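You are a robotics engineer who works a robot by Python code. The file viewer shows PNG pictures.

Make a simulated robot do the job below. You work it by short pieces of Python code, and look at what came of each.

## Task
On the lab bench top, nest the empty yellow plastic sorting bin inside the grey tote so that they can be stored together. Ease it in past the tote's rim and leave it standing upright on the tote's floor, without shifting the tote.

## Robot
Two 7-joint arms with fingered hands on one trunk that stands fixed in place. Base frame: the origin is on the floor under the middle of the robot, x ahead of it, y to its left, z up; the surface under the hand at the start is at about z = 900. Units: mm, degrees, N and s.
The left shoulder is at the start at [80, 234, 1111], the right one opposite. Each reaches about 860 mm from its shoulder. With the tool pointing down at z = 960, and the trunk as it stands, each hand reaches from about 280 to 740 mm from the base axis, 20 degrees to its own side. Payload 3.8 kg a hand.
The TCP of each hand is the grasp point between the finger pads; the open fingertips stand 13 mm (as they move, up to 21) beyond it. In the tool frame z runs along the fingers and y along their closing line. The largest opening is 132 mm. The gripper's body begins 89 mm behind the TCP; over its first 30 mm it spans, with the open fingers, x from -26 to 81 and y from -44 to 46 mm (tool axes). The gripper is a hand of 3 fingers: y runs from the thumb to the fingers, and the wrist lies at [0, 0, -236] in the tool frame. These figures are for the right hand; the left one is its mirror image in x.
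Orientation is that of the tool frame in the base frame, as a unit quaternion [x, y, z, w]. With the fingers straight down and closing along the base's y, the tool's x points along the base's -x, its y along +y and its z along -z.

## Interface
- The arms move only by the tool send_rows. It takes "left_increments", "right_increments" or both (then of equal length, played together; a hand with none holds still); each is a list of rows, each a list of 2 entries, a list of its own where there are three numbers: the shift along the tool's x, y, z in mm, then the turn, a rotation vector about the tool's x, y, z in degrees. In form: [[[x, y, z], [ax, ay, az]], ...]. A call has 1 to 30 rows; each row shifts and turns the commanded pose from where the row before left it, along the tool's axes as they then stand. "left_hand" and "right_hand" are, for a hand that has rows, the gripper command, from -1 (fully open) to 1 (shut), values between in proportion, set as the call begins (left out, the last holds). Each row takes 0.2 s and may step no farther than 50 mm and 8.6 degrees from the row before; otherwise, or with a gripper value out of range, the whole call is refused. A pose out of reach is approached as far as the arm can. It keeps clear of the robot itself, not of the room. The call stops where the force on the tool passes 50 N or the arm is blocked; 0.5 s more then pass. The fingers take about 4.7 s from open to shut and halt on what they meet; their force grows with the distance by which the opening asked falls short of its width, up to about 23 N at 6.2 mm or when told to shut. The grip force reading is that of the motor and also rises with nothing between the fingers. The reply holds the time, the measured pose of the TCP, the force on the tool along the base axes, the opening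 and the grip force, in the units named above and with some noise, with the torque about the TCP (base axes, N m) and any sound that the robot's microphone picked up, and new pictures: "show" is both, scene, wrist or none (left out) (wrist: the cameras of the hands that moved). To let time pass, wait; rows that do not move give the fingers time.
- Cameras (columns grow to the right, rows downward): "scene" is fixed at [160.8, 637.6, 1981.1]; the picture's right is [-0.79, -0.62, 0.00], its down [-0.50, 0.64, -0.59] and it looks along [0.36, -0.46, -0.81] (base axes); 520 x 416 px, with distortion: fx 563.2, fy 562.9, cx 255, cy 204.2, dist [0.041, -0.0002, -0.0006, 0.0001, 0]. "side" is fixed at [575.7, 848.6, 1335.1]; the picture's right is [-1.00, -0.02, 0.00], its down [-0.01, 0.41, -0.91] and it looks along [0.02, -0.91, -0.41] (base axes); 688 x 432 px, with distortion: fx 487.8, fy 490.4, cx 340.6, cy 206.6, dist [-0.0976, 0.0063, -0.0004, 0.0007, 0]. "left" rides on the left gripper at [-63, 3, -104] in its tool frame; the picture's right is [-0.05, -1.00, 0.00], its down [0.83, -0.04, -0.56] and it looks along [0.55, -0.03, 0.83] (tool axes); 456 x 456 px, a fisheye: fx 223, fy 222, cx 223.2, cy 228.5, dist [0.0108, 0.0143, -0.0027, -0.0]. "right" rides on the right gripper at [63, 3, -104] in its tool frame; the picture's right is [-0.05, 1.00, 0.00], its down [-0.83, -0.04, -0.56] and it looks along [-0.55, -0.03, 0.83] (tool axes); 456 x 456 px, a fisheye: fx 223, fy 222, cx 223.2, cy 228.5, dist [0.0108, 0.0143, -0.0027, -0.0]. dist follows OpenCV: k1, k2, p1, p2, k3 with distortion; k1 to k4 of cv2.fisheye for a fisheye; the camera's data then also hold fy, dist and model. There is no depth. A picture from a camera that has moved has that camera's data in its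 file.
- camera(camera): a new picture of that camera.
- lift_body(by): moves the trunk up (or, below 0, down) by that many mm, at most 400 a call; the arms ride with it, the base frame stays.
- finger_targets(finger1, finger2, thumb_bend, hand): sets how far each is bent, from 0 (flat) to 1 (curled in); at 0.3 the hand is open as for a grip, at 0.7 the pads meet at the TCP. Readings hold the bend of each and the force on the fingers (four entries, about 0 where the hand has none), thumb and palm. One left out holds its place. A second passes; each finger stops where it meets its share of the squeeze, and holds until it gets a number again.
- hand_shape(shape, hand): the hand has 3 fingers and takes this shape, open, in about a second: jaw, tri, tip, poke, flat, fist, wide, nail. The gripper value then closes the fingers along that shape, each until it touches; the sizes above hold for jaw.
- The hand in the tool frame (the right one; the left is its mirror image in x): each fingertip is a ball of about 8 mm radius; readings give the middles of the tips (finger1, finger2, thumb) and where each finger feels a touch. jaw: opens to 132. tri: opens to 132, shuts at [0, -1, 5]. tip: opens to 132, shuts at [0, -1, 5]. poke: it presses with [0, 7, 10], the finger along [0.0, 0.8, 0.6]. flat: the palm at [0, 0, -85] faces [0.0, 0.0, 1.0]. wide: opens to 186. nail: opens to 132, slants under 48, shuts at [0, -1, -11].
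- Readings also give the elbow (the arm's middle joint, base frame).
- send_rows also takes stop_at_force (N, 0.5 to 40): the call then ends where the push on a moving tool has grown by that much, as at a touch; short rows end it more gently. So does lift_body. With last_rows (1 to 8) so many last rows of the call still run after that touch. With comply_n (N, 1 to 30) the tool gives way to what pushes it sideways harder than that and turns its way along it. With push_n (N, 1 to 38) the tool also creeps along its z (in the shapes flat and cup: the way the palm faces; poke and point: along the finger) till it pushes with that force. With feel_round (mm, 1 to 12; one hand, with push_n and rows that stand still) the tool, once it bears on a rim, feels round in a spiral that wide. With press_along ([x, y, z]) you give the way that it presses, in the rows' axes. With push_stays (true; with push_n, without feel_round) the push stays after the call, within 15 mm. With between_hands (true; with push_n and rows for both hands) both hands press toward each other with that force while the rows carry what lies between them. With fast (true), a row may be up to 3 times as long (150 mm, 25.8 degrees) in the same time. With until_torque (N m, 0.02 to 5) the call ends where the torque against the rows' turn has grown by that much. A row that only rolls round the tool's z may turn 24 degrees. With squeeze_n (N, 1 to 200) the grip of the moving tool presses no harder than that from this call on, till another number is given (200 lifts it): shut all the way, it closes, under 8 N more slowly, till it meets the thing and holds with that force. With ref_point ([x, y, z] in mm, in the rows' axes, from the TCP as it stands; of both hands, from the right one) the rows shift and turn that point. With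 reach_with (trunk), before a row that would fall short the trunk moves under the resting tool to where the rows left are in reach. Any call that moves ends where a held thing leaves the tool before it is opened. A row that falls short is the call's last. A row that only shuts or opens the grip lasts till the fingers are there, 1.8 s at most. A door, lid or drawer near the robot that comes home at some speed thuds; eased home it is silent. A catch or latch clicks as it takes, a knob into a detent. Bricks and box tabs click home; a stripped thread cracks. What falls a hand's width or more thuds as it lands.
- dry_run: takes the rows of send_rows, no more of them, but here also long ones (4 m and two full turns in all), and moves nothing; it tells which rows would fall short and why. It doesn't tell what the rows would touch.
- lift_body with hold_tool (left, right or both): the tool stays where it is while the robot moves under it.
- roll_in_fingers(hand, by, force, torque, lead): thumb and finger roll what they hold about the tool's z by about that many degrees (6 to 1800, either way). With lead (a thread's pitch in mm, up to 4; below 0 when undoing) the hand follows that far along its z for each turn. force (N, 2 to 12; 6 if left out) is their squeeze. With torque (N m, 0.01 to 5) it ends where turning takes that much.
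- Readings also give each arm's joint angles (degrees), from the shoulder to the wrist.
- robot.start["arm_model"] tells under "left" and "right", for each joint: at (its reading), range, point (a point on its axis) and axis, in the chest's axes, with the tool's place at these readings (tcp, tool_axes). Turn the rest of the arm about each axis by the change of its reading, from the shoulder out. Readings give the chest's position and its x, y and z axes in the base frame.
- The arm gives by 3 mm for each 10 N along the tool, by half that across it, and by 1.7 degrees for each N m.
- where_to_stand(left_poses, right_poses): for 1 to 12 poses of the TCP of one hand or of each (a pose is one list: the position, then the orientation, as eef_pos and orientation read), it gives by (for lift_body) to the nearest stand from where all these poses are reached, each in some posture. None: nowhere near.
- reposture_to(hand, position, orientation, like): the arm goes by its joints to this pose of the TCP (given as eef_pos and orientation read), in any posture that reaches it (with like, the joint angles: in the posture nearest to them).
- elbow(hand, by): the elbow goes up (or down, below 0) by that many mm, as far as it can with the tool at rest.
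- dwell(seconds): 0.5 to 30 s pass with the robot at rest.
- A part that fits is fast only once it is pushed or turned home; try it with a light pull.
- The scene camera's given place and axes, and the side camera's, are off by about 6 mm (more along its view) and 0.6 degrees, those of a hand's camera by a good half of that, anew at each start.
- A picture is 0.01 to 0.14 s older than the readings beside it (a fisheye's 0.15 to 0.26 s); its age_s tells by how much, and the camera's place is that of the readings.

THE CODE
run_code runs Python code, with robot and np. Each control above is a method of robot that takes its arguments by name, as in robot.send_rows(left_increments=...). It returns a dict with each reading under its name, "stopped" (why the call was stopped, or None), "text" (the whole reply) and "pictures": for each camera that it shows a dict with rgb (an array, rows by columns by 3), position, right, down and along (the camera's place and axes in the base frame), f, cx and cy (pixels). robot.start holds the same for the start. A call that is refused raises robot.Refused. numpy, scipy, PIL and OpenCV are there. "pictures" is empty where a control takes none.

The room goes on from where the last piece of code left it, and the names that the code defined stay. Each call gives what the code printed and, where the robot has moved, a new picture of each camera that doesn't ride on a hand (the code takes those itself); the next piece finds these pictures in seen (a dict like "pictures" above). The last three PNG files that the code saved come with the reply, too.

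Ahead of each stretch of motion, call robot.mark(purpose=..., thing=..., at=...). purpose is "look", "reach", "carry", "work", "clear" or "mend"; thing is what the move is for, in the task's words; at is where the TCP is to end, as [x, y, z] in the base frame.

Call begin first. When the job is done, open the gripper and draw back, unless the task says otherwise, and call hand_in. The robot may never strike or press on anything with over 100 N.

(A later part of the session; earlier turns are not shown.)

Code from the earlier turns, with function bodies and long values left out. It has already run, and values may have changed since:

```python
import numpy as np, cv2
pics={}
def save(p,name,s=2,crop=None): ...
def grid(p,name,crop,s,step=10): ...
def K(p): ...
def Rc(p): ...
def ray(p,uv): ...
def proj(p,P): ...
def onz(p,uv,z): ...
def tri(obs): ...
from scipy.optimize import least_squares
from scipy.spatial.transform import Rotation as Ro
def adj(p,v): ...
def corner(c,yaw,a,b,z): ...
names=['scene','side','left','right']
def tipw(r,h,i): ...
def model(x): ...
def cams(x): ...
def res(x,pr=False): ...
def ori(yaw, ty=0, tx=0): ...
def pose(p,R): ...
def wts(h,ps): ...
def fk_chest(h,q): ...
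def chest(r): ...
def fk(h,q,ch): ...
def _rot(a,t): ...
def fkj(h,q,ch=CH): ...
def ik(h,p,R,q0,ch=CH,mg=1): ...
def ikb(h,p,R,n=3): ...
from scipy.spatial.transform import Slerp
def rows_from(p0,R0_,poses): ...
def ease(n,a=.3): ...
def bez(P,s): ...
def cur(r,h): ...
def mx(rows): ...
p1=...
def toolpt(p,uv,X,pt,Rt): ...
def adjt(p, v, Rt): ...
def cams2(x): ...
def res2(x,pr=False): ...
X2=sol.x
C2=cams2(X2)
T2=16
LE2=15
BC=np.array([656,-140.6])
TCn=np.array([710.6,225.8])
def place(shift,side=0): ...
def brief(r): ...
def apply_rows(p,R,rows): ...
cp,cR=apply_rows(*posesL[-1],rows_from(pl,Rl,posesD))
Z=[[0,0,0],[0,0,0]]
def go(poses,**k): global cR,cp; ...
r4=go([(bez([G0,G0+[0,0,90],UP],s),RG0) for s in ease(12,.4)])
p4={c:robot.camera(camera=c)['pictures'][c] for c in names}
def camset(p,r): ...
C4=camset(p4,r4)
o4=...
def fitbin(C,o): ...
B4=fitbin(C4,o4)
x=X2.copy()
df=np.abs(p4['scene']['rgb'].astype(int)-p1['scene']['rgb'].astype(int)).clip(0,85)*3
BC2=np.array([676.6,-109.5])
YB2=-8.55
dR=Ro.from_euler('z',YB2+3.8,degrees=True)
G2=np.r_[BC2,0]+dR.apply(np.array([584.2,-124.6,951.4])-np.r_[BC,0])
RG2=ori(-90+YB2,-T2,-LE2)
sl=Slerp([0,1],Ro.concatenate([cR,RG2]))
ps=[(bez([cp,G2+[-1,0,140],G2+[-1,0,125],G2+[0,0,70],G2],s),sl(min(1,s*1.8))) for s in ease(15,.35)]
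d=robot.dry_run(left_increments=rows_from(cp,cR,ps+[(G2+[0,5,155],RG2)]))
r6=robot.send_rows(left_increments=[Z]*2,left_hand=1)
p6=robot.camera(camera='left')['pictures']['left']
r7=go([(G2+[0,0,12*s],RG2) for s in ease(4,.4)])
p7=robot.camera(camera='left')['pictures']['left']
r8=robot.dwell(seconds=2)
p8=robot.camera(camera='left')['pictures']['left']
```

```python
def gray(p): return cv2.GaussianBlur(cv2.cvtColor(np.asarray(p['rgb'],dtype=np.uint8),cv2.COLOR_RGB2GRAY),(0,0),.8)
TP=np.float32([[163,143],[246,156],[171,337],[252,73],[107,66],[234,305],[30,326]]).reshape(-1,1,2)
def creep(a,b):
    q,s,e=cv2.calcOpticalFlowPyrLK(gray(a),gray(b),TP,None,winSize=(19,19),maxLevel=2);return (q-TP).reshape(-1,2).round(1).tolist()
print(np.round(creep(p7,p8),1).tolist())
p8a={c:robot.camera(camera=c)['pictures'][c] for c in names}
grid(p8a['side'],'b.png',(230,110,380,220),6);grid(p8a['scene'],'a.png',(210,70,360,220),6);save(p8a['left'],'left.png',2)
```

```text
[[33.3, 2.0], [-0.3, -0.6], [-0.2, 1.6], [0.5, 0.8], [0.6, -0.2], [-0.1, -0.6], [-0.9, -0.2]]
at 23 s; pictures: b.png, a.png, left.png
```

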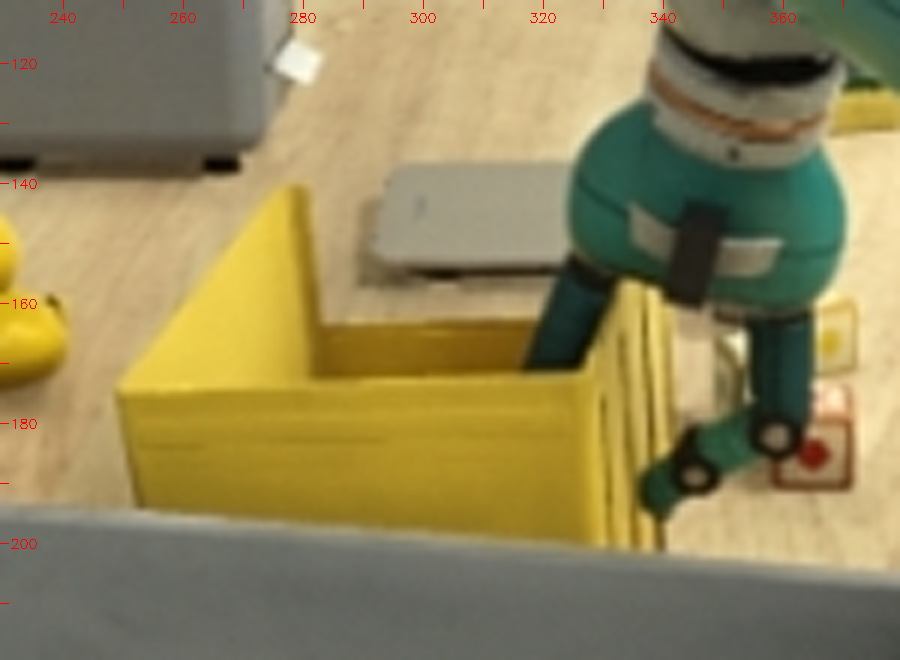

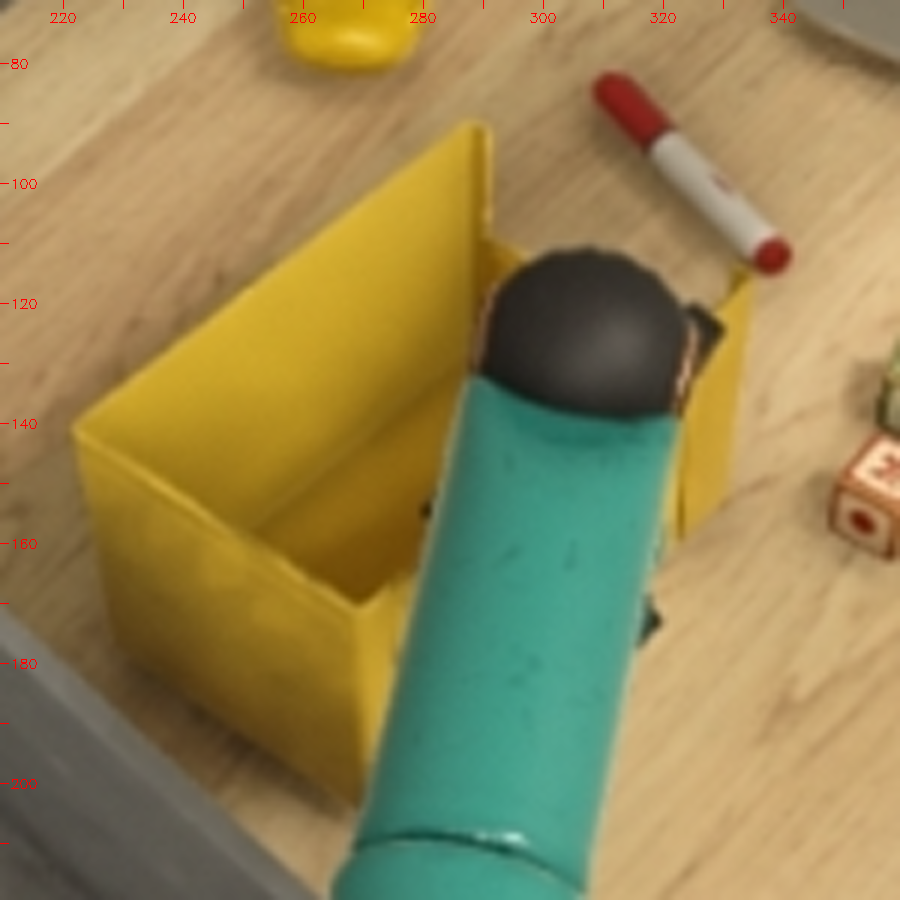

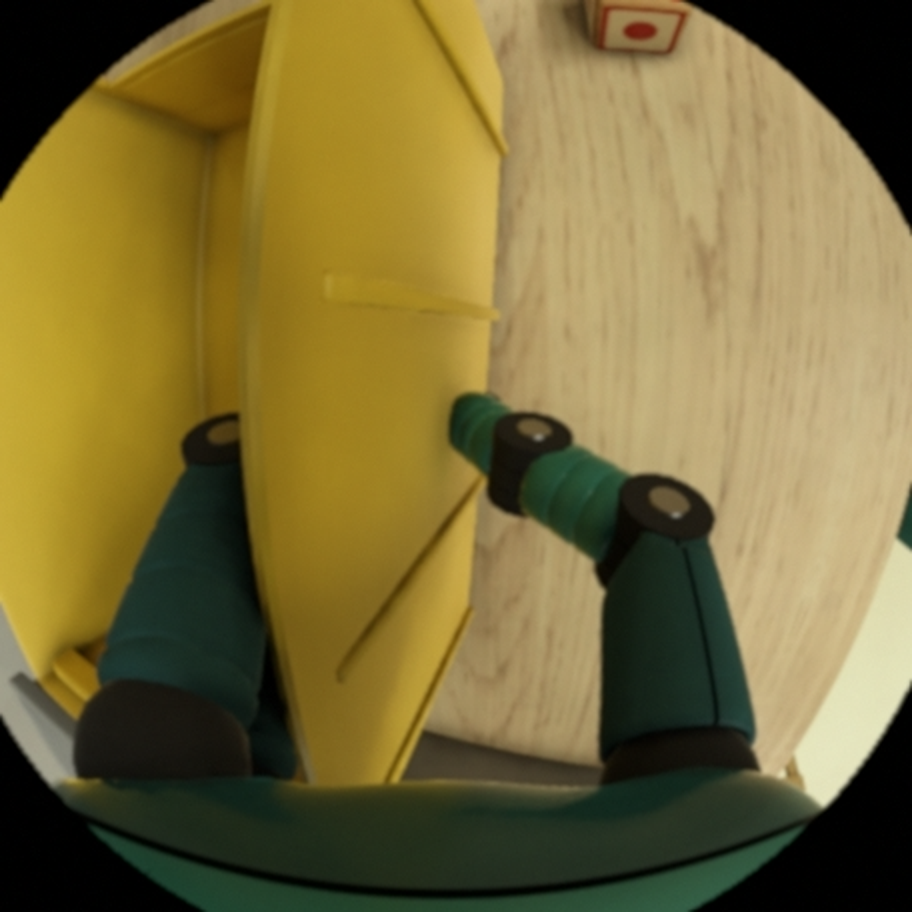

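```python
xb=X2.copy();xb[0]=0;xb[1:4]=0;BL={k:v for k,v in model(xb).items() if k[0] in 'ABCD'}
def fit6(C,o,v0):
    def f(v):
        R=Ro.from_euler('ZYX',v[3:],degrees=True);return np.concatenate([proj(C[c],v[:3]+R.apply(BL[n]))[0]-uv for c,n,uv in o])
    s=least_squares(f,np.array(v0,float));v=s.x;R=Ro.from_euler('ZYX',v[3:],degrees=True)
    print(v.round(1),'res',s.fun.round(1));print({k:(v[:3]+R.apply(BL[k])).round(0).tolist() for k in BL});return v
v4=fit6(C4,o4[:-3],[676,-110,906,-8,0,0])
o8=[('scene','A',(221.5,140.7)),('scene','B',(269.5,171.3)),('scene','C',(288.5,89.2)),('scene','D',(335.7,115)),('scene','Ab',(228.7,176)),('scene','Db',(331,151)),
('side','A',(248.8,174.3)),('side','B',(327,171.7)),('side','C',(276.5,140.3))]
v8=fit6(C4,o8,[676,-110,906,-8,0,0])
def creep(a,b):
    A,B=gray(a).astype(np.float32),gray(b).astype(np.float32);out=[]
    for x,y in((168,144),(240,156),(172,335),(249,70),(107,66),(232,308),(32,328)):
        m=cv2.matchTemplate(B[y-22:y+23,x-22:x+23],A[y-10:y+11,x-10:x+11],cv2.TM_CCOEFF_NORMED);_,sc,_,l=cv2.minMaxLoc(m);out.append((l[0]-12,l[1]-12,round(sc,2)))
    return out
print(creep(p8,p7),creep(p8,p8a['left']))
```

```text
[ 6.766e+02 -1.131e+02  9.063e+02 -8.600e+00  3.000e-01  0.000e+00] res [ 0.3  0.2  0.3  0.1 -0.3  0.5 -0.3  0.6  0.2 -0.8  0.3  0.2 -0.4 -0.2
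  0.4 -0.2 -0.6 -0.3]
{'A': [767.0, -10.0, 1025.0], 'Ab': [764.0, -11.0, 906.0], 'B': [622.0, 12.0, 1025.0], 'Bb': [623.0, 10.0, 907.0], 'C': [732.0, -239.0, 1024.0], 'Cb': [730.0, -236.0, 906.0], 'D': [588.0, -217.0, 1025.0], 'Db': [589.0, -215.0, 907.0]}
[ 6.739e+02 -1.070e+02  9.145e+02 -4.300e+00  4.200e+00  3.000e-01] res [ 0.2  0.  -0.1 -0.1 -0.3  0.2 -0.  -0.  -1.  -0.5  0.8 -0.2  0.3  0.3
  0.1 -0.1  0.1  0.2]
{'A': [764.0, 2.0, 1028.0], 'Ab': [753.0, 1.0, 910.0], 'B': [619.0, 13.0, 1039.0], 'Bb': [612.0, 12.0, 920.0], 'C': [747.0, -229.0, 1027.0], 'Cb': [736.0, -226.0, 909.0], 'D': [601.0, -218.0, 1038.0], 'Db': [595.0, -215.0, 919.0]}
[(0, 0, 0.97), (0, 0, 1.0), (0, 0, 1.0), (0, 0, 1.0), (0, 0, 1.0), (0, 0, 1.0), (0, 0, 1.0)] [(0, 0, 0.99), (0, 0, 1.0), (0, 0, 1.0), (0, 0, 1.0), (0, 0, 1.0), (0, 0, 1.0), (0, 0, 1.0)]
at 23 s; pictures: none, as the robot has not moved
```

```python
Rb=Ro.from_euler('ZYX',v8[3:],degrees=True);pb=v8[:3]+[0,2,0]
REL_R=Rb.inv()*cR;REL_p=Rb.inv().apply(cp-pb)
def toolfor(pb,yaw,pitch=0,roll=0):
    R=Ro.from_euler('ZYX',[yaw,pitch,roll],degrees=True);return np.array(pb,float)+R.apply(REL_p),R*REL_R
Rlev=toolfor(pb,-4.3)[1];sl=Slerp([0,1],Ro.concatenate([cR,Rlev]));c0=cp.copy()
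ps=[(c0+[0,0,30*s],sl(s)) for s in ease(6,.4)]
tc=corner(TCn,-9.9,-15,6,0)
ext=[toolfor((675,-100,1060),-4.3),toolfor((670,60,1065),38),toolfor(tc+[0,0,1055],80.1),toolfor(tc+[0,0,908],80.1)]
print([p.round(0) for p,_ in ext]);print(robot.dry_run(left_increments=rows_from(cp,cR,ps+ext))['text'])
robot.mark(purpose='carry',thing='yellow plastic sorting bin',at=[float(v) for v in ext[-1][0]])
r9=go(ps);brief(r9)
p9={c:robot.camera(camera=c)['pictures'][c] for c in names}
print(creep(p8,p9['left']))
grid(p9['side'],'b.png',(230,100,380,220),6)
```

```text
[array([ 604.,  -82., 1104.]), array([ 606.,   25., 1109.]), array([ 672.,  165., 1099.]), array([672., 165., 952.])]
every row is in reach
left fingertips at the last pose, as now bent (base frame): [[687.0, 171.0, 953.0], [664.0, 175.0, 947.0], [673.0, 159.0, 947.0]]
clock: 24.3
left_eef_pos: [607.8, -88.4, 994.3]
left_orientation: [0.731, 0.648, 0.003, 0.214]
left_ft_force: [-0.4, 0.2, -3.6]
left_moment: [0.07, 0.22, -0.03]
left_finger_gap: 1.3
left_gripper_force: 22.7
left_shape: jaw
left_bend: [0.71, 0.71, 0.69]
left_finger forces: [12.5, 9.1, 0.0, 0.1, 21.9, 0.0]
left_fingertips: [[-11.5, 7.0, 5.4], [11.5, 6.3, 4.6], [-0.1, -8.4, 3.0]]
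left_touch: [[-12.1, 1.6, 3.7], [10.6, 0.6, 2.4], [-0.2, -2.8, 3.9]]
left_joint angles: [119.1, 32.9, -69.3, 73.2, -92.2, 75.3, -119.4]
left_elbow: [400.4, 243.0, 1161.5]
left joints allow a turn about the tool's z of: [50.0, -290.0]
[(3, 0, 0.86), (1, 0, 0.91), (0, 0, 0.99), (1, 0, 0.9), (0, -2, 0.97), (0, -2, 0.94), (-1, -1, 1.0)]
at 24 s; pictures: scene, side, b.png
```

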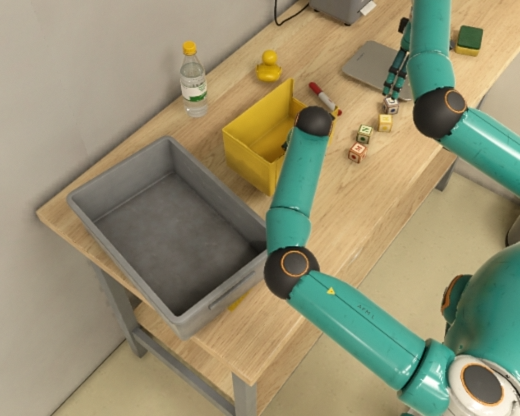

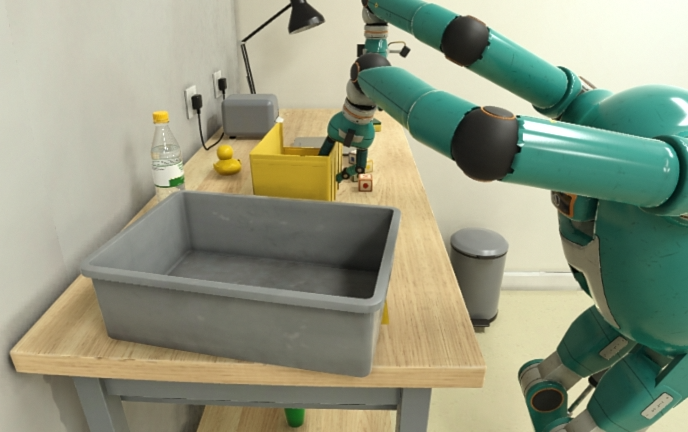

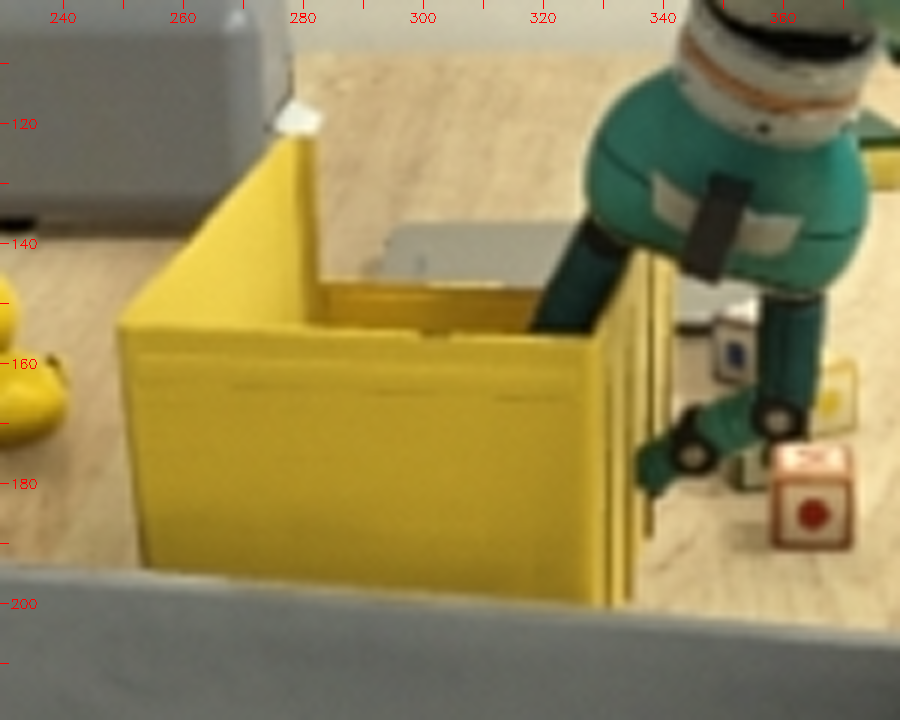

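```python
Rb0=cR*REL_R.inv();pb0=cp-Rb0.apply(REL_p);print(pb0.round(1),Rb0.as_euler('ZYX',degrees=True).round(1))
END=tc+[0,0,1047]
ctrl=[pb0,pb0+[0,0,110],(675,-110,1090),(680,40,1065),tc+[0,-25,1072],END]
ss=np.linspace(0,1,401);pts=np.array([bez(ctrl,s) for s in ss]);al=np.r_[0,np.cumsum(np.linalg.norm(np.diff(pts,axis=0),axis=1))];print(al[-1]);al/=al[-1]
sm=lambda t:(lambda u:u*u*(3-2*u))(np.clip(t,0,1))
ps=[];Rtote=Ro.from_euler('z',-9.9,degrees=True);cl=[]
edge=np.array([BL[a]+(BL[b]-BL[a])*t for a,b in(('Ab','Bb'),('Bb','Db'),('Db','Cb'),('Cb','Ab')) for t in np.linspace(0,1,8)])
for s in ease(26,.3):
    p=bez(ctrl,np.interp(s,al,ss));yaw=-4.3+84.4*sm((s-.15)/.85);ps.append(toolfor(p,yaw))
    e=Rtote.inv().apply(p+Ro.from_euler('z',yaw,degrees=True).apply(edge)-np.r_[TCn,0])
    cl.append(np.linalg.norm(np.maximum(np.abs(e)-[203,145,1020],0),axis=1).min())
print(np.round(cl),mx(rows_from(cp,cR,ps)))
d=robot.dry_run(left_increments=rows_from(cp,cR,ps));print(d['text'])
if d['text'].startswith('every row is in reach') and min(cl)>22:
    r10=go(ps);brief(r10)
    p10={c:robot.camera(camera=c)['pictures'][c] for c in names}
    print(creep(p8,p10['left']))
    grid(p10['side'],'b.png',(70,90,410,390),3);grid(p10['scene'],'a.png',(55,110,295,350),4.4);save(p10['left'],'left.png',2)
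```

```text
[ 677.3 -105.4  949.8] [-4.3  0.  -0. ]
428.8655232318691
[67. 67. 67. 67. 66. 65. 61. 53. 45. 43. 47. 49. 50. 50. 49. 48. 47. 45.
 43. 41. 38. 35. 31. 29. 27. 27.] (np.float64(22.243471528782816), np.float64(8.169444142974452))
every row is in reach
left fingertips at the last pose, as now bent (base frame): [[687.0, 170.0, 1092.0], [664.0, 175.0, 1086.0], [673.0, 159.0, 1085.0]]
clock: 29.9
left_eef_pos: [673.0, 165.3, 1091.7]
left_orientation: [0.11, 0.97, 0.147, 0.156]
left_ft_force: [-0.5, -0.3, -2.2]
left_moment: [-0.22, 0.05, 0.0]
left_finger_gap: 0.6
left_gripper_force: 23.2
left_shape: jaw
left_bend: [0.71, 0.71, 0.69]
left_finger forces: [13.0, 8.6, 0.0, 0.0, 21.9, 0.0]
left_fingertips: [[-12.3, 5.8, 4.7], [12.1, 4.7, 4.7], [-0.1, -8.4, 3.0]]
left_touch: [[-11.8, 1.9, 3.8], [11.2, 1.2, 3.0], [0.2, -3.8, 4.8]]
left_joint angles: [130.4, 45.3, -79.4, 61.5, -97.9, 98.7, -61.0]
left_elbow: [376.8, 296.6, 1234.4]
left joints allow a turn about the tool's z of: [110.0, -230.0]
[(10, 3, 0.59), (0, -1, 0.74), (1, -1, 0.99), (-4, -12, 0.52), (-2, -1, 0.84), (-7, 12, 0.84), (-2, -4, 0.91)]
at 30 s; pictures: scene, side, b.png, a.png, left.png
```

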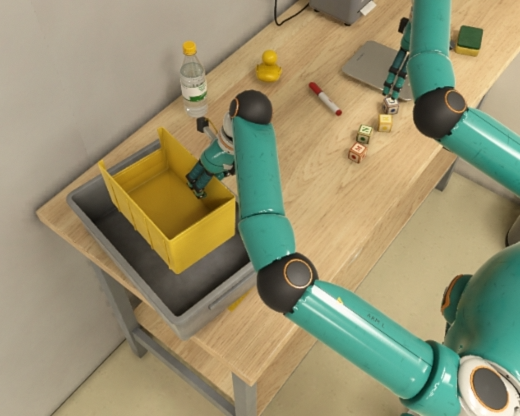

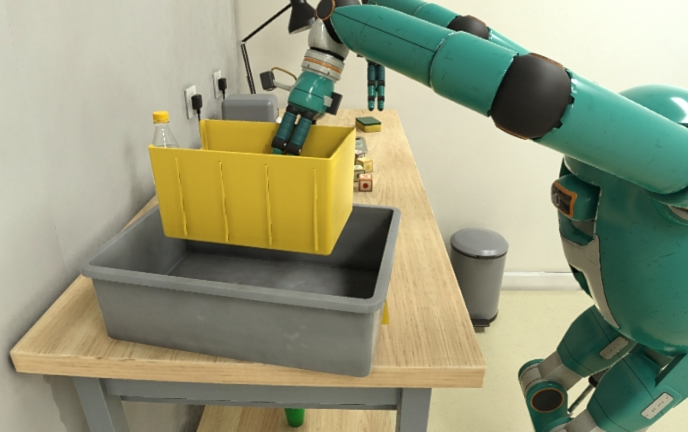

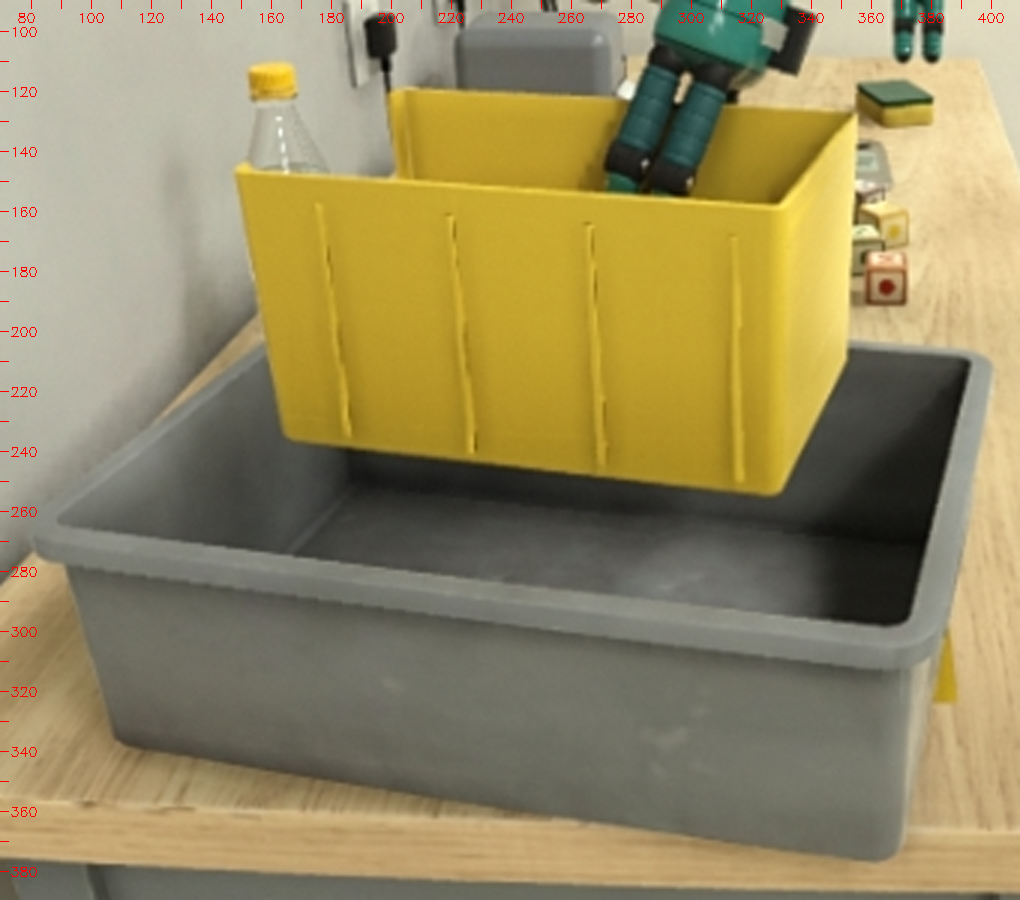

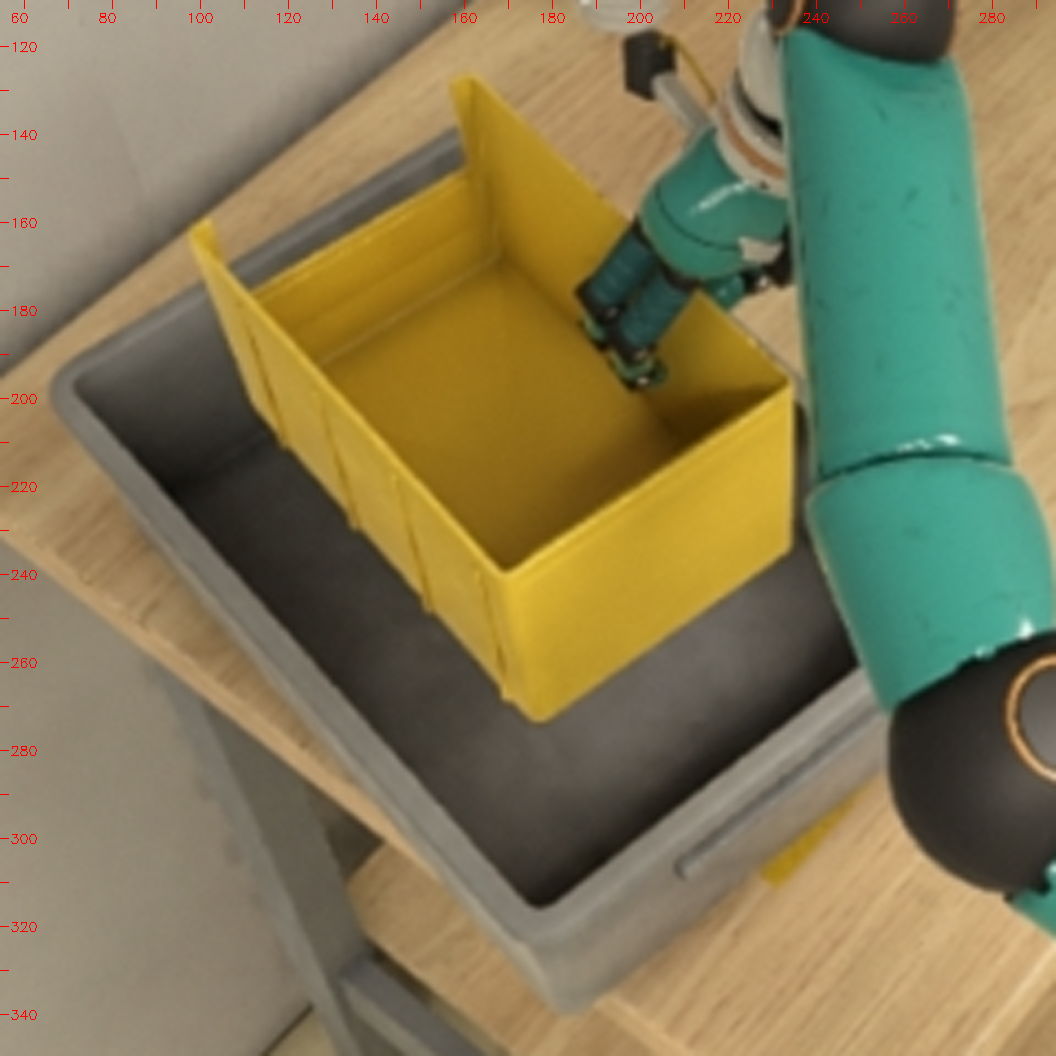

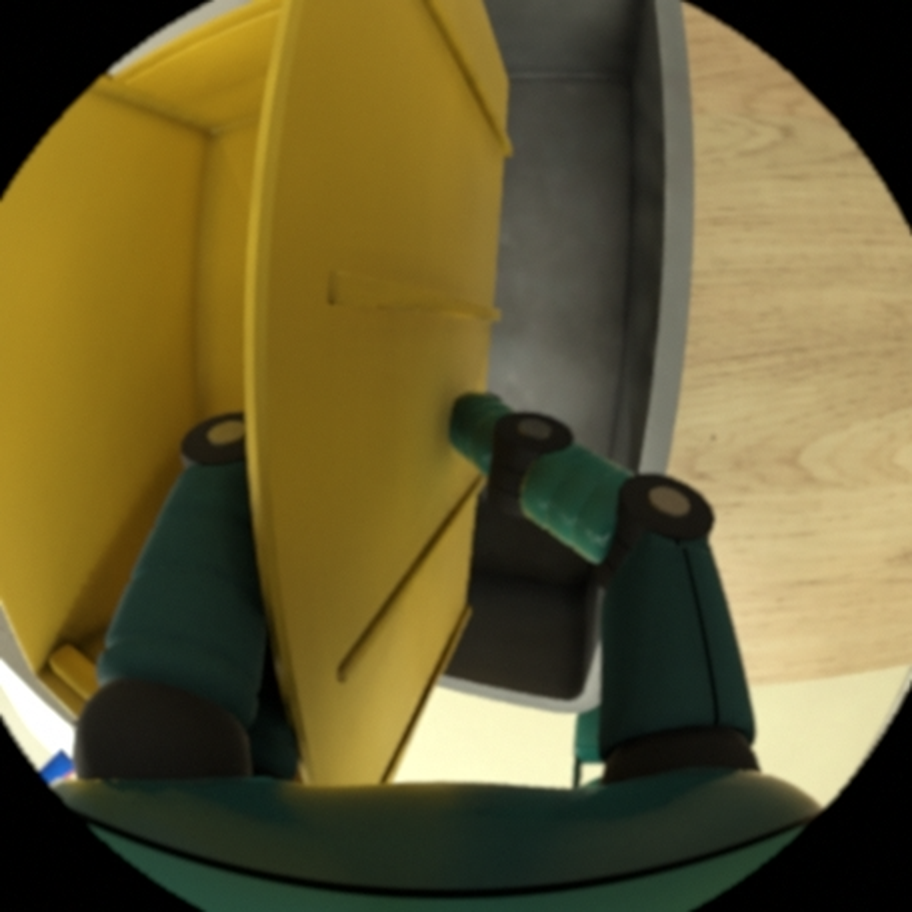

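```python
C10=camset(p10,r10)
o10=[('scene','C',(97.3,162.7)),('scene','D',(162.3,126.3)),('scene','B',(235,196.3)),('scene','A',(170.3,240.7)),('scene','Ab',(177,274)),('scene','Bb',(234.5,234)),('scene','Cb',(111.5,201)),
('side','C',(147.7,146.3)),('side','D',(201.5,118.5)),('side','B',(355.3,126.7)),('side','A',(331,158.5)),('side','Ab',(330,254.7)),('side','Bb',(352,209)),('side','Cb',(164,235.3))]
v10=fit6(C10,o10,list(END)+[80,0,0]);print('planned',END)
def tl(P): return Rtote.inv().apply(np.array(P)-np.r_[TCn,0]).round(1)
zT=1019.2
print('-y inner, hand cam',[tl(onz(C10['left'],(u/2,v/2),zT)) for u,v in((662,100),(663,200),(658,320),(646,450))])
print('start left +y',[tl(onz(C2['left'],uv,zT)) for uv in((114,130),(119,80),(129,25))],'-y',[tl(onz(C2['left'],uv,zT)) for uv in((393,180),(411,140),(427,95))])
print('scene +y',[tl(onz(C2['scene'],uv,zT)) for uv in((93.5,222),(140,277.5),(168,309))],'-y',[tl(onz(C2['scene'],uv,zT)) for uv in((200,167),(250,214))])
pt,Rt=cur(r10,'left')
print('tcp',tl(pt),'bin',tl(v10[:3]))
for n,q,rad in(('thumb mid',(0,-43,-43),11),('thumb mid open',(0,-48,-45),11),('knuckle',(0,-27,-94),12),('body',(0,-46,-105),0),('body corner',(26,-44,-89),0)):
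    print(n,tl(pt+Rt.apply(q))-[0,rad,140])
print(toolpt(C10['left'],(333,249.5),-10.5,pt,Rt))
```

```text
[ 6.9790e+02  2.3330e+02  1.0452e+03  7.9300e+01 -7.0000e-01 -2.0000e-01] res [ 0.   0.  -1.3  0.4  0.2  0.9 -0.9  0.6 -0.2  0.   0.5 -0.9 -0.3 -0.6
  0.3  0.8  1.1  1.8 -0.2  1.6  0.2  0.8  0.2 -2.3  0.2 -1.5 -0.9 -1.6]
{'A': [597.0, 325.0, 1164.0], 'Ab': [599.0, 324.0, 1046.0], 'B': [570.0, 182.0, 1163.0], 'Bb': [573.0, 185.0, 1044.0], 'C': [825.0, 282.0, 1165.0], 'Cb': [823.0, 282.0, 1046.0], 'D': [798.0, 139.0, 1163.0], 'Db': [797.0, 142.0, 1045.0]}
planned [ 696.85493471  234.28959246 1047.        ]
-y inner, hand cam [array([ 100.8, -126.1, 1019.2]), array([  55.6, -125.9, 1019.2]), array([   7.4, -126.4, 1019.2]), array([ -44.5, -128.3, 1019.2])]
start left +y [array([-166.5,  129.4, 1019.2]), array([-125.5,  129.3, 1019.2]), array([ -80.9,  128.9, 1019.2])] -y [array([-146.7, -129.7, 1019.2]), array([-101.9, -129.9, 1019.2]), array([ -52.8, -129.4, 1019.2])]
scene +y [array([  99.1,  125.7, 1019.2]), array([ -71.8,  128.8, 1019.2]), array([-161.2,  128. , 1019.2])] -y [array([  69.1, -129.8, 1019.2]), array([-100.7, -128.4, 1019.2])]
tcp [ -26.6  -66.1 1091.7] bin [ -13.8    5.3 1045.2]
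thumb mid [ -39.2 -130.9  977. ]
thumb mid open [ -39.8 -136.3  977.2]
knuckle [ -53.8 -132.3 1028.4]
body [ -57.  -141.7 1032.3]
body corner [ -77.3 -132.4 1011.4]
[-10.5 -39.3 -41.9]
at 30 s; pictures: none, as the robot has not moved
```

```python
E2=corner(TCn,-9.9,-15,32,0)
ps=[toolfor(bez([END,E2+[0,0,1035],E2+[0,0,1010],E2+[0,0,975],E2+[0,0,921]],s),80.1+.7*min(1,2*s),.4*min(1,2*s)) for s in ease(15,.35)]
robot.mark(purpose='carry',thing='yellow plastic sorting bin',at=[float(v) for v in ps[-1][0]-[0,0,11]])
r11=go(ps);brief(r11)
if not r11['stopped'] and r11['left_gripper_force']>15 and r11['left_ft_force'][2]<-1.2:
    c0=cp.copy()
    r12=go([(c0-[0,0,1.5*(i+1)],cR) for i in range(14)],stop_at_force=2.5);brief(r12)
else: r12=r11
p12={c:robot.camera(camera=c)['pictures'][c] for c in names}
grid(p12['side'],'b.png',(70,120,410,390),3);grid(p12['scene'],'a.png',(55,110,295,350),4.4);save(p12['left'],'left.png',2)
```

```text
clock: 32.9
left_eef_pos: [679.1, 191.6, 965.4]
left_orientation: [0.101, 0.972, 0.145, 0.157]
left_ft_force: [-0.2, -0.2, -2.9]
left_moment: [-0.24, 0.07, 0.04]
left_finger_gap: 0.5
left_gripper_force: 23.2
left_shape: jaw
left_bend: [0.71, 0.71, 0.69]
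left_finger forces: [13.1, 8.6, 0.0, 0.0, 21.9, 0.0]
left_fingertips: [[-12.3, 5.8, 4.7], [12.1, 4.7, 4.7], [-0.1, -8.4, 3.0]]
left_touch: [[-11.6, 1.5, 4.1], [10.8, 0.1, 3.3], [-0.2, -3.3, 4.7]]
left_joint angles: [118.3, 49.8, -81.8, 72.8, -102.8, 88.4, -52.8]
left_elbow: [378.9, 337.4, 1173.3]
left joints allow a turn about the tool's z of: [120.0, -230.0]
clock: 35.4
left_eef_pos: [679.5, 191.6, 955.7]
left_orientation: [0.1, 0.972, 0.145, 0.156]
left_ft_force: [-0.3, -0.5, -2.5]
left_moment: [-0.23, 0.09, 0.03]
left_finger_gap: 0.5
left_gripper_force: 22.9
left_shape: jaw
left_bend: [0.71, 0.71, 0.69]
left_finger forces: [13.0, 9.0, 0.0, 0.0, 21.9, 0.0]
left_fingertips: [[-12.3, 5.8, 4.7], [12.1, 4.7, 4.7], [-0.1, -8.4, 3.0]]
left_touch: [[-11.4, 2.0, 4.5], [10.7, -0.8, 3.0], [-0.4, -3.0, 5.2]]
left_joint angles: [117.3, 49.7, -82.0, 73.0, -103.3, 87.5, -52.4]
left_elbow: [383.2, 335.5, 1166.8]
left joints allow a turn about the tool's z of: [120.0, -230.0]
stopped in row 10 (left hand): the force on the tool changed by as much as was asked; the commanded pose now lies on the row's line, as far along as the tool got
at 35 s; pictures: scene, side, b.png, a.png, left.png
```

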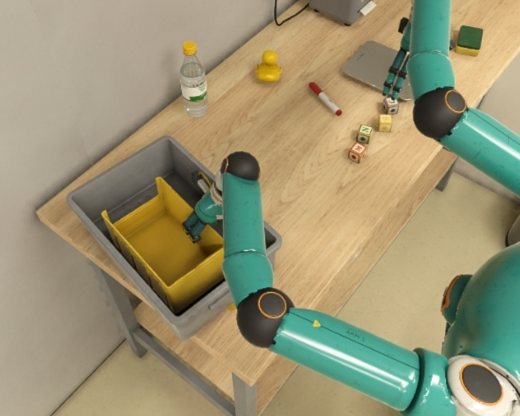

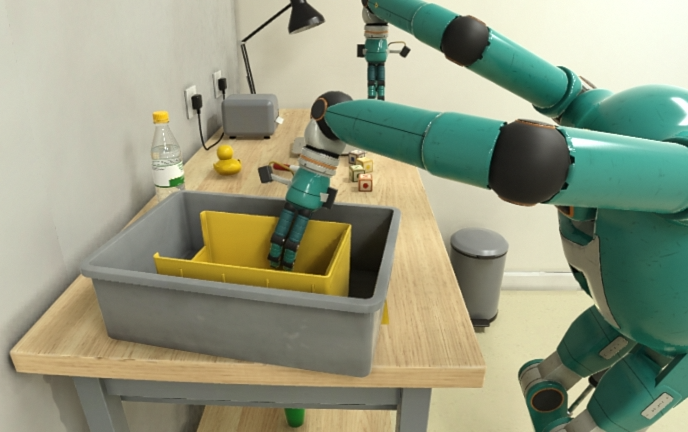

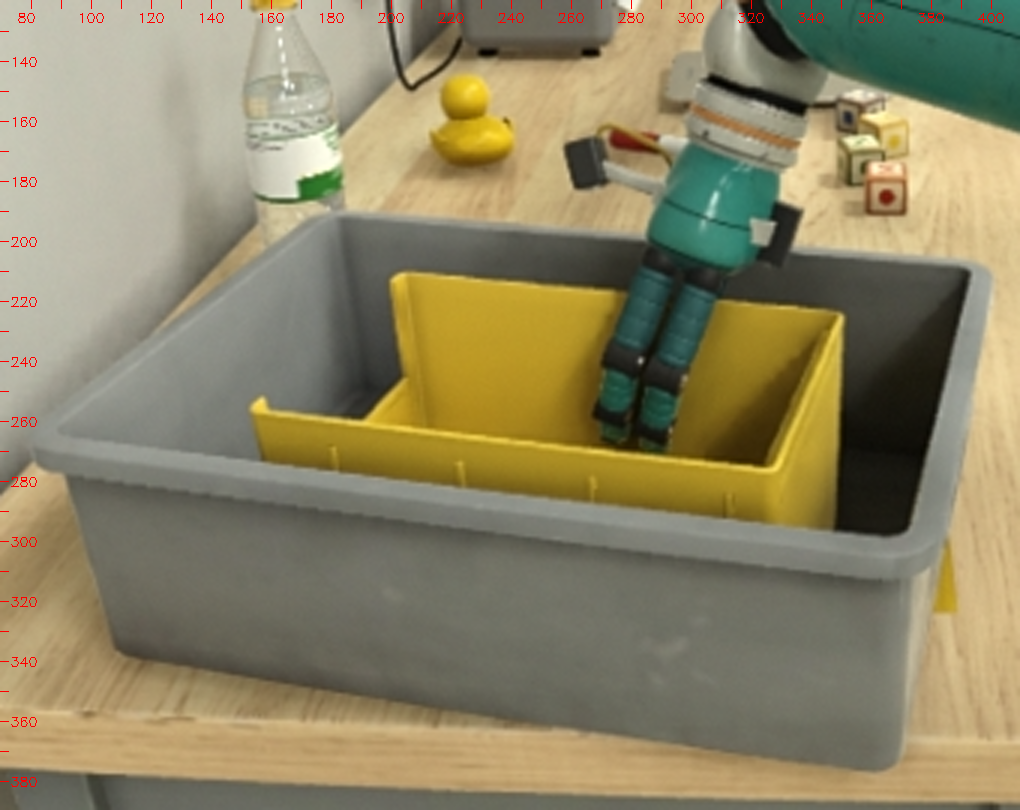

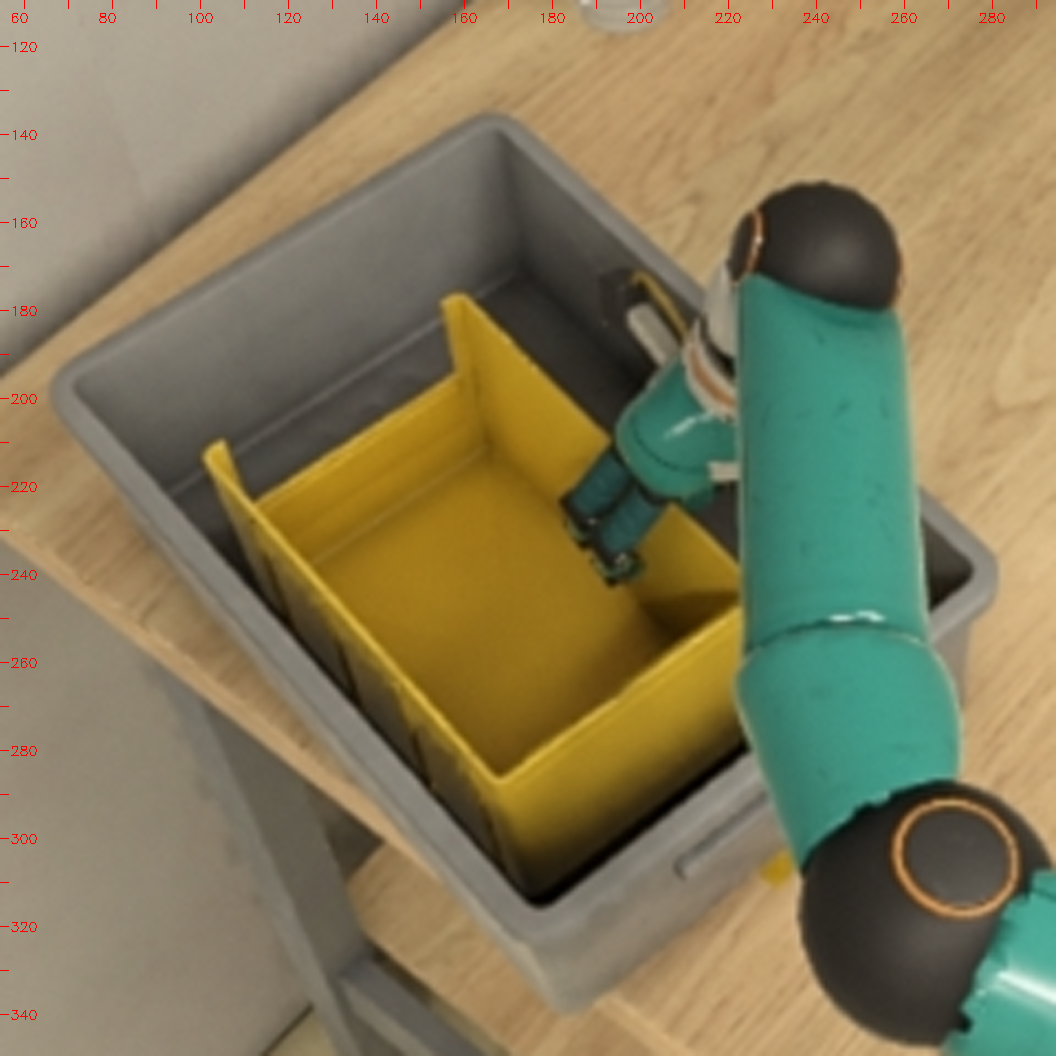

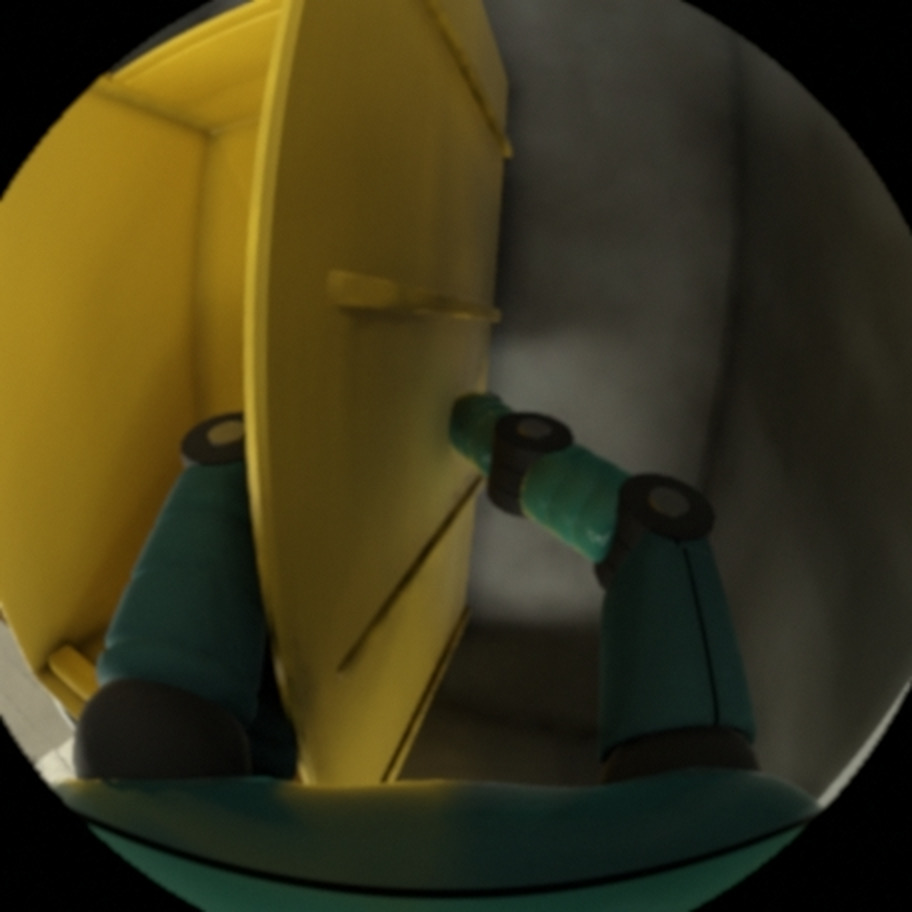

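```python
c0=cp.copy()
r13=go([(c0-[0,0,z],cR) for z in(1.3,2.5,2.5,2.5)]);brief(r13)
```

```text
clock: 36.3
left_eef_pos: [679.5, 191.5, 955.4]
left_orientation: [0.1, 0.972, 0.145, 0.158]
left_ft_force: [-0.4, 0.2, 4.1]
left_mean force: [0.26, 0.13, 2.55]
left_moment: [-0.25, 0.18, 0.0]
left_finger_gap: 0.5
left_gripper_force: 22.7
left_shape: jaw
left_bend: [0.71, 0.71, 0.69]
left_finger forces: [13.4, 9.8, 0.0, 0.0, 22.5, 0.0]
left_fingertips: [[-12.3, 5.8, 4.7], [12.1, 4.7, 4.7], [-0.1, -8.4, 3.0]]
left_touch: [[-12.0, 1.5, 4.2], [11.1, -0.2, 3.4], [-0.5, -2.7, 4.4]]
left_joint angles: [117.2, 49.7, -82.0, 73.1, -103.4, 87.4, -52.4]
left_elbow: [383.2, 335.5, 1166.8]
left joints allow a turn about the tool's z of: [120.0, -230.0]
at 36 s; pictures: scene, side
```

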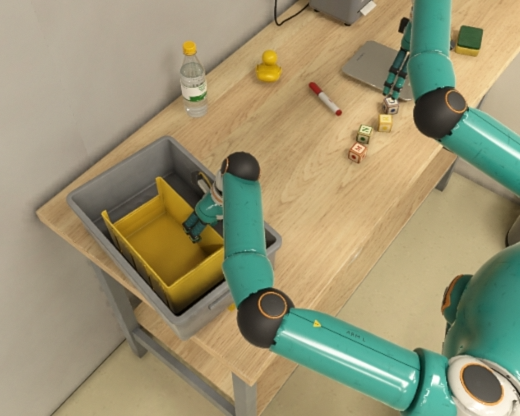

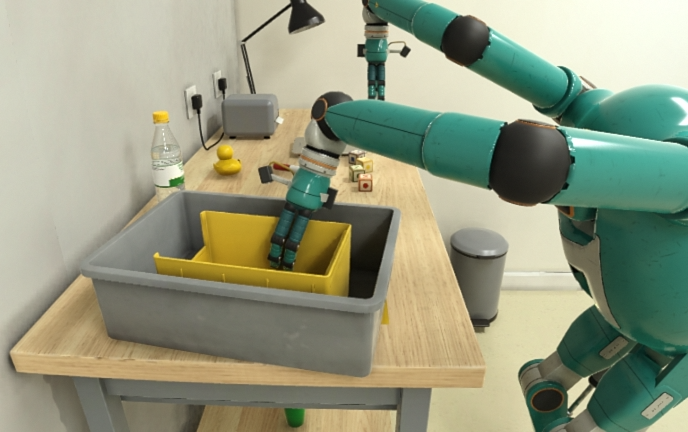

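```python
c0=cp.copy();OUT=c0+[0,0,108];HOME=np.array([540,265,1110.]);RH=ori(-5,-14,-8)
ps1=[(c0+[0,0,108*s],cR) for s in ease(8,.4)]
sl=Slerp([0,1],Ro.concatenate([cR,RH]))
ps2=[(bez([OUT,OUT+[-10,5,50],HOME],s),sl(s)) for s in ease(12,.4)]
d=robot.dry_run(left_increments=rows_from(cp,cR,ps1+ps2));print(d['text'])
if d['text'].startswith('every row is in reach'):
    robot.mark(purpose='clear',thing='yellow plastic sorting bin',at=[float(v) for v in HOME])
    r14=robot.send_rows(left_increments=[Z],left_hand=0.6);brief(r14)
    if r14['left_finger_gap']>20 and max(r14['left_finger forces'])<1:
        r15=go(ps1);brief(r15)
        if not r15['stopped'] and max(r15['left_finger forces'])<1:
            r16=go(ps2,left_hand=-1);brief(r16)
pe={c:robot.camera(camera=c)['pictures'][c] for c in names}
grid(pe['side'],'b.png',(70,120,410,390),3);grid(pe['scene'],'a.png',(55,110,295,350),4.4)
df=[np.abs(pe[c]['rgb'].astype(int)-pics[c]['rgb'].astype(int)).clip(0,85)[:416]*3 for c in('scene','side')]
save({'rgb':np.hstack(df)},'c.png',1.5)
```

```text
every row is in reach
left fingertips at the last pose, as now bent (base frame): [[552.0, 270.0, 1107.0], [529.0, 271.0, 1101.0], [540.0, 257.0, 1104.0]]
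clock: 38.6
left_eef_pos: [679.4, 191.5, 955.7]
left_orientation: [0.101, 0.972, 0.145, 0.157]
left_ft_force: [-0.6, 0.0, 1.2]
left_mean force: [-0.05, 0.19, -0.31]
left_moment: [0.02, -0.02, -0.02]
left_finger_gap: 26.6
left_gripper_force: 0.0
left_shape: jaw
left_bend: [0.62, 0.62, 0.62]
left_finger forces: [0.0, 0.1, 0.0, 0.1, 0.0, 0.1]
left_fingertips: [[-11.5, 21.3, 4.9], [11.2, 21.6, 6.4], [-0.1, -22.0, 4.3]]
left_joint angles: [117.3, 49.7, -82.0, 73.1, -103.4, 87.5, -52.4]
left_elbow: [383.2, 335.5, 1166.8]
left joints allow a turn about the tool's z of: [120.0, -230.0]
clock: 41.1
left_eef_pos: [679.1, 191.8, 1056.9]
left_orientation: [0.101, 0.972, 0.145, 0.157]
left_ft_force: [-0.2, 0.1, -0.1]
left_moment: [0.01, 0.0, -0.03]
left_finger_gap: 26.2
left_gripper_force: 0.0
left_shape: jaw
left_bend: [0.62, 0.62, 0.62]
left_finger forces: [0.0, 0.0, 0.0, 0.1, 0.0, 0.1]
left_fingertips: [[-11.5, 21.3, 4.9], [12.3, 20.9, 5.7], [-0.1, -22.0, 4.3]]
left_joint angles: [126.2, 48.7, -79.2, 65.2, -99.4, 95.9, -59.9]
left_elbow: [374.9, 319.0, 1214.7]
left joints allow a turn about the tool's z of: [110.0, -230.0]
clock: 43.9
left_eef_pos: [539.2, 264.8, 1107.0]
left_orientation: [0.036, 0.989, 0.064, 0.125]
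left_ft_force: [-0.1, 0.2, 0.2]
left_moment: [-0.01, 0.01, 0.02]
left_finger_gap: 131.5
left_gripper_force: 0.0
left_shape: jaw
left_bend: [0.29, 0.3, 0.28]
left_finger forces: [0.1, 0.0, 0.0, 0.0, 0.0, 0.1]
left_fingertips: [[-11.6, 74.6, 4.6], [11.9, 74.6, 4.8], [-0.2, -76.3, 4.3]]
left_joint angles: [125.8, 75.8, -69.0, 96.8, -83.6, 104.5, -44.8]
left_elbow: [290.5, 449.0, 1231.9]
left joints allow a turn about the tool's z of: [120.0, -210.0]
at 44 s; pictures: scene, side, b.png, a.png, c.png
```

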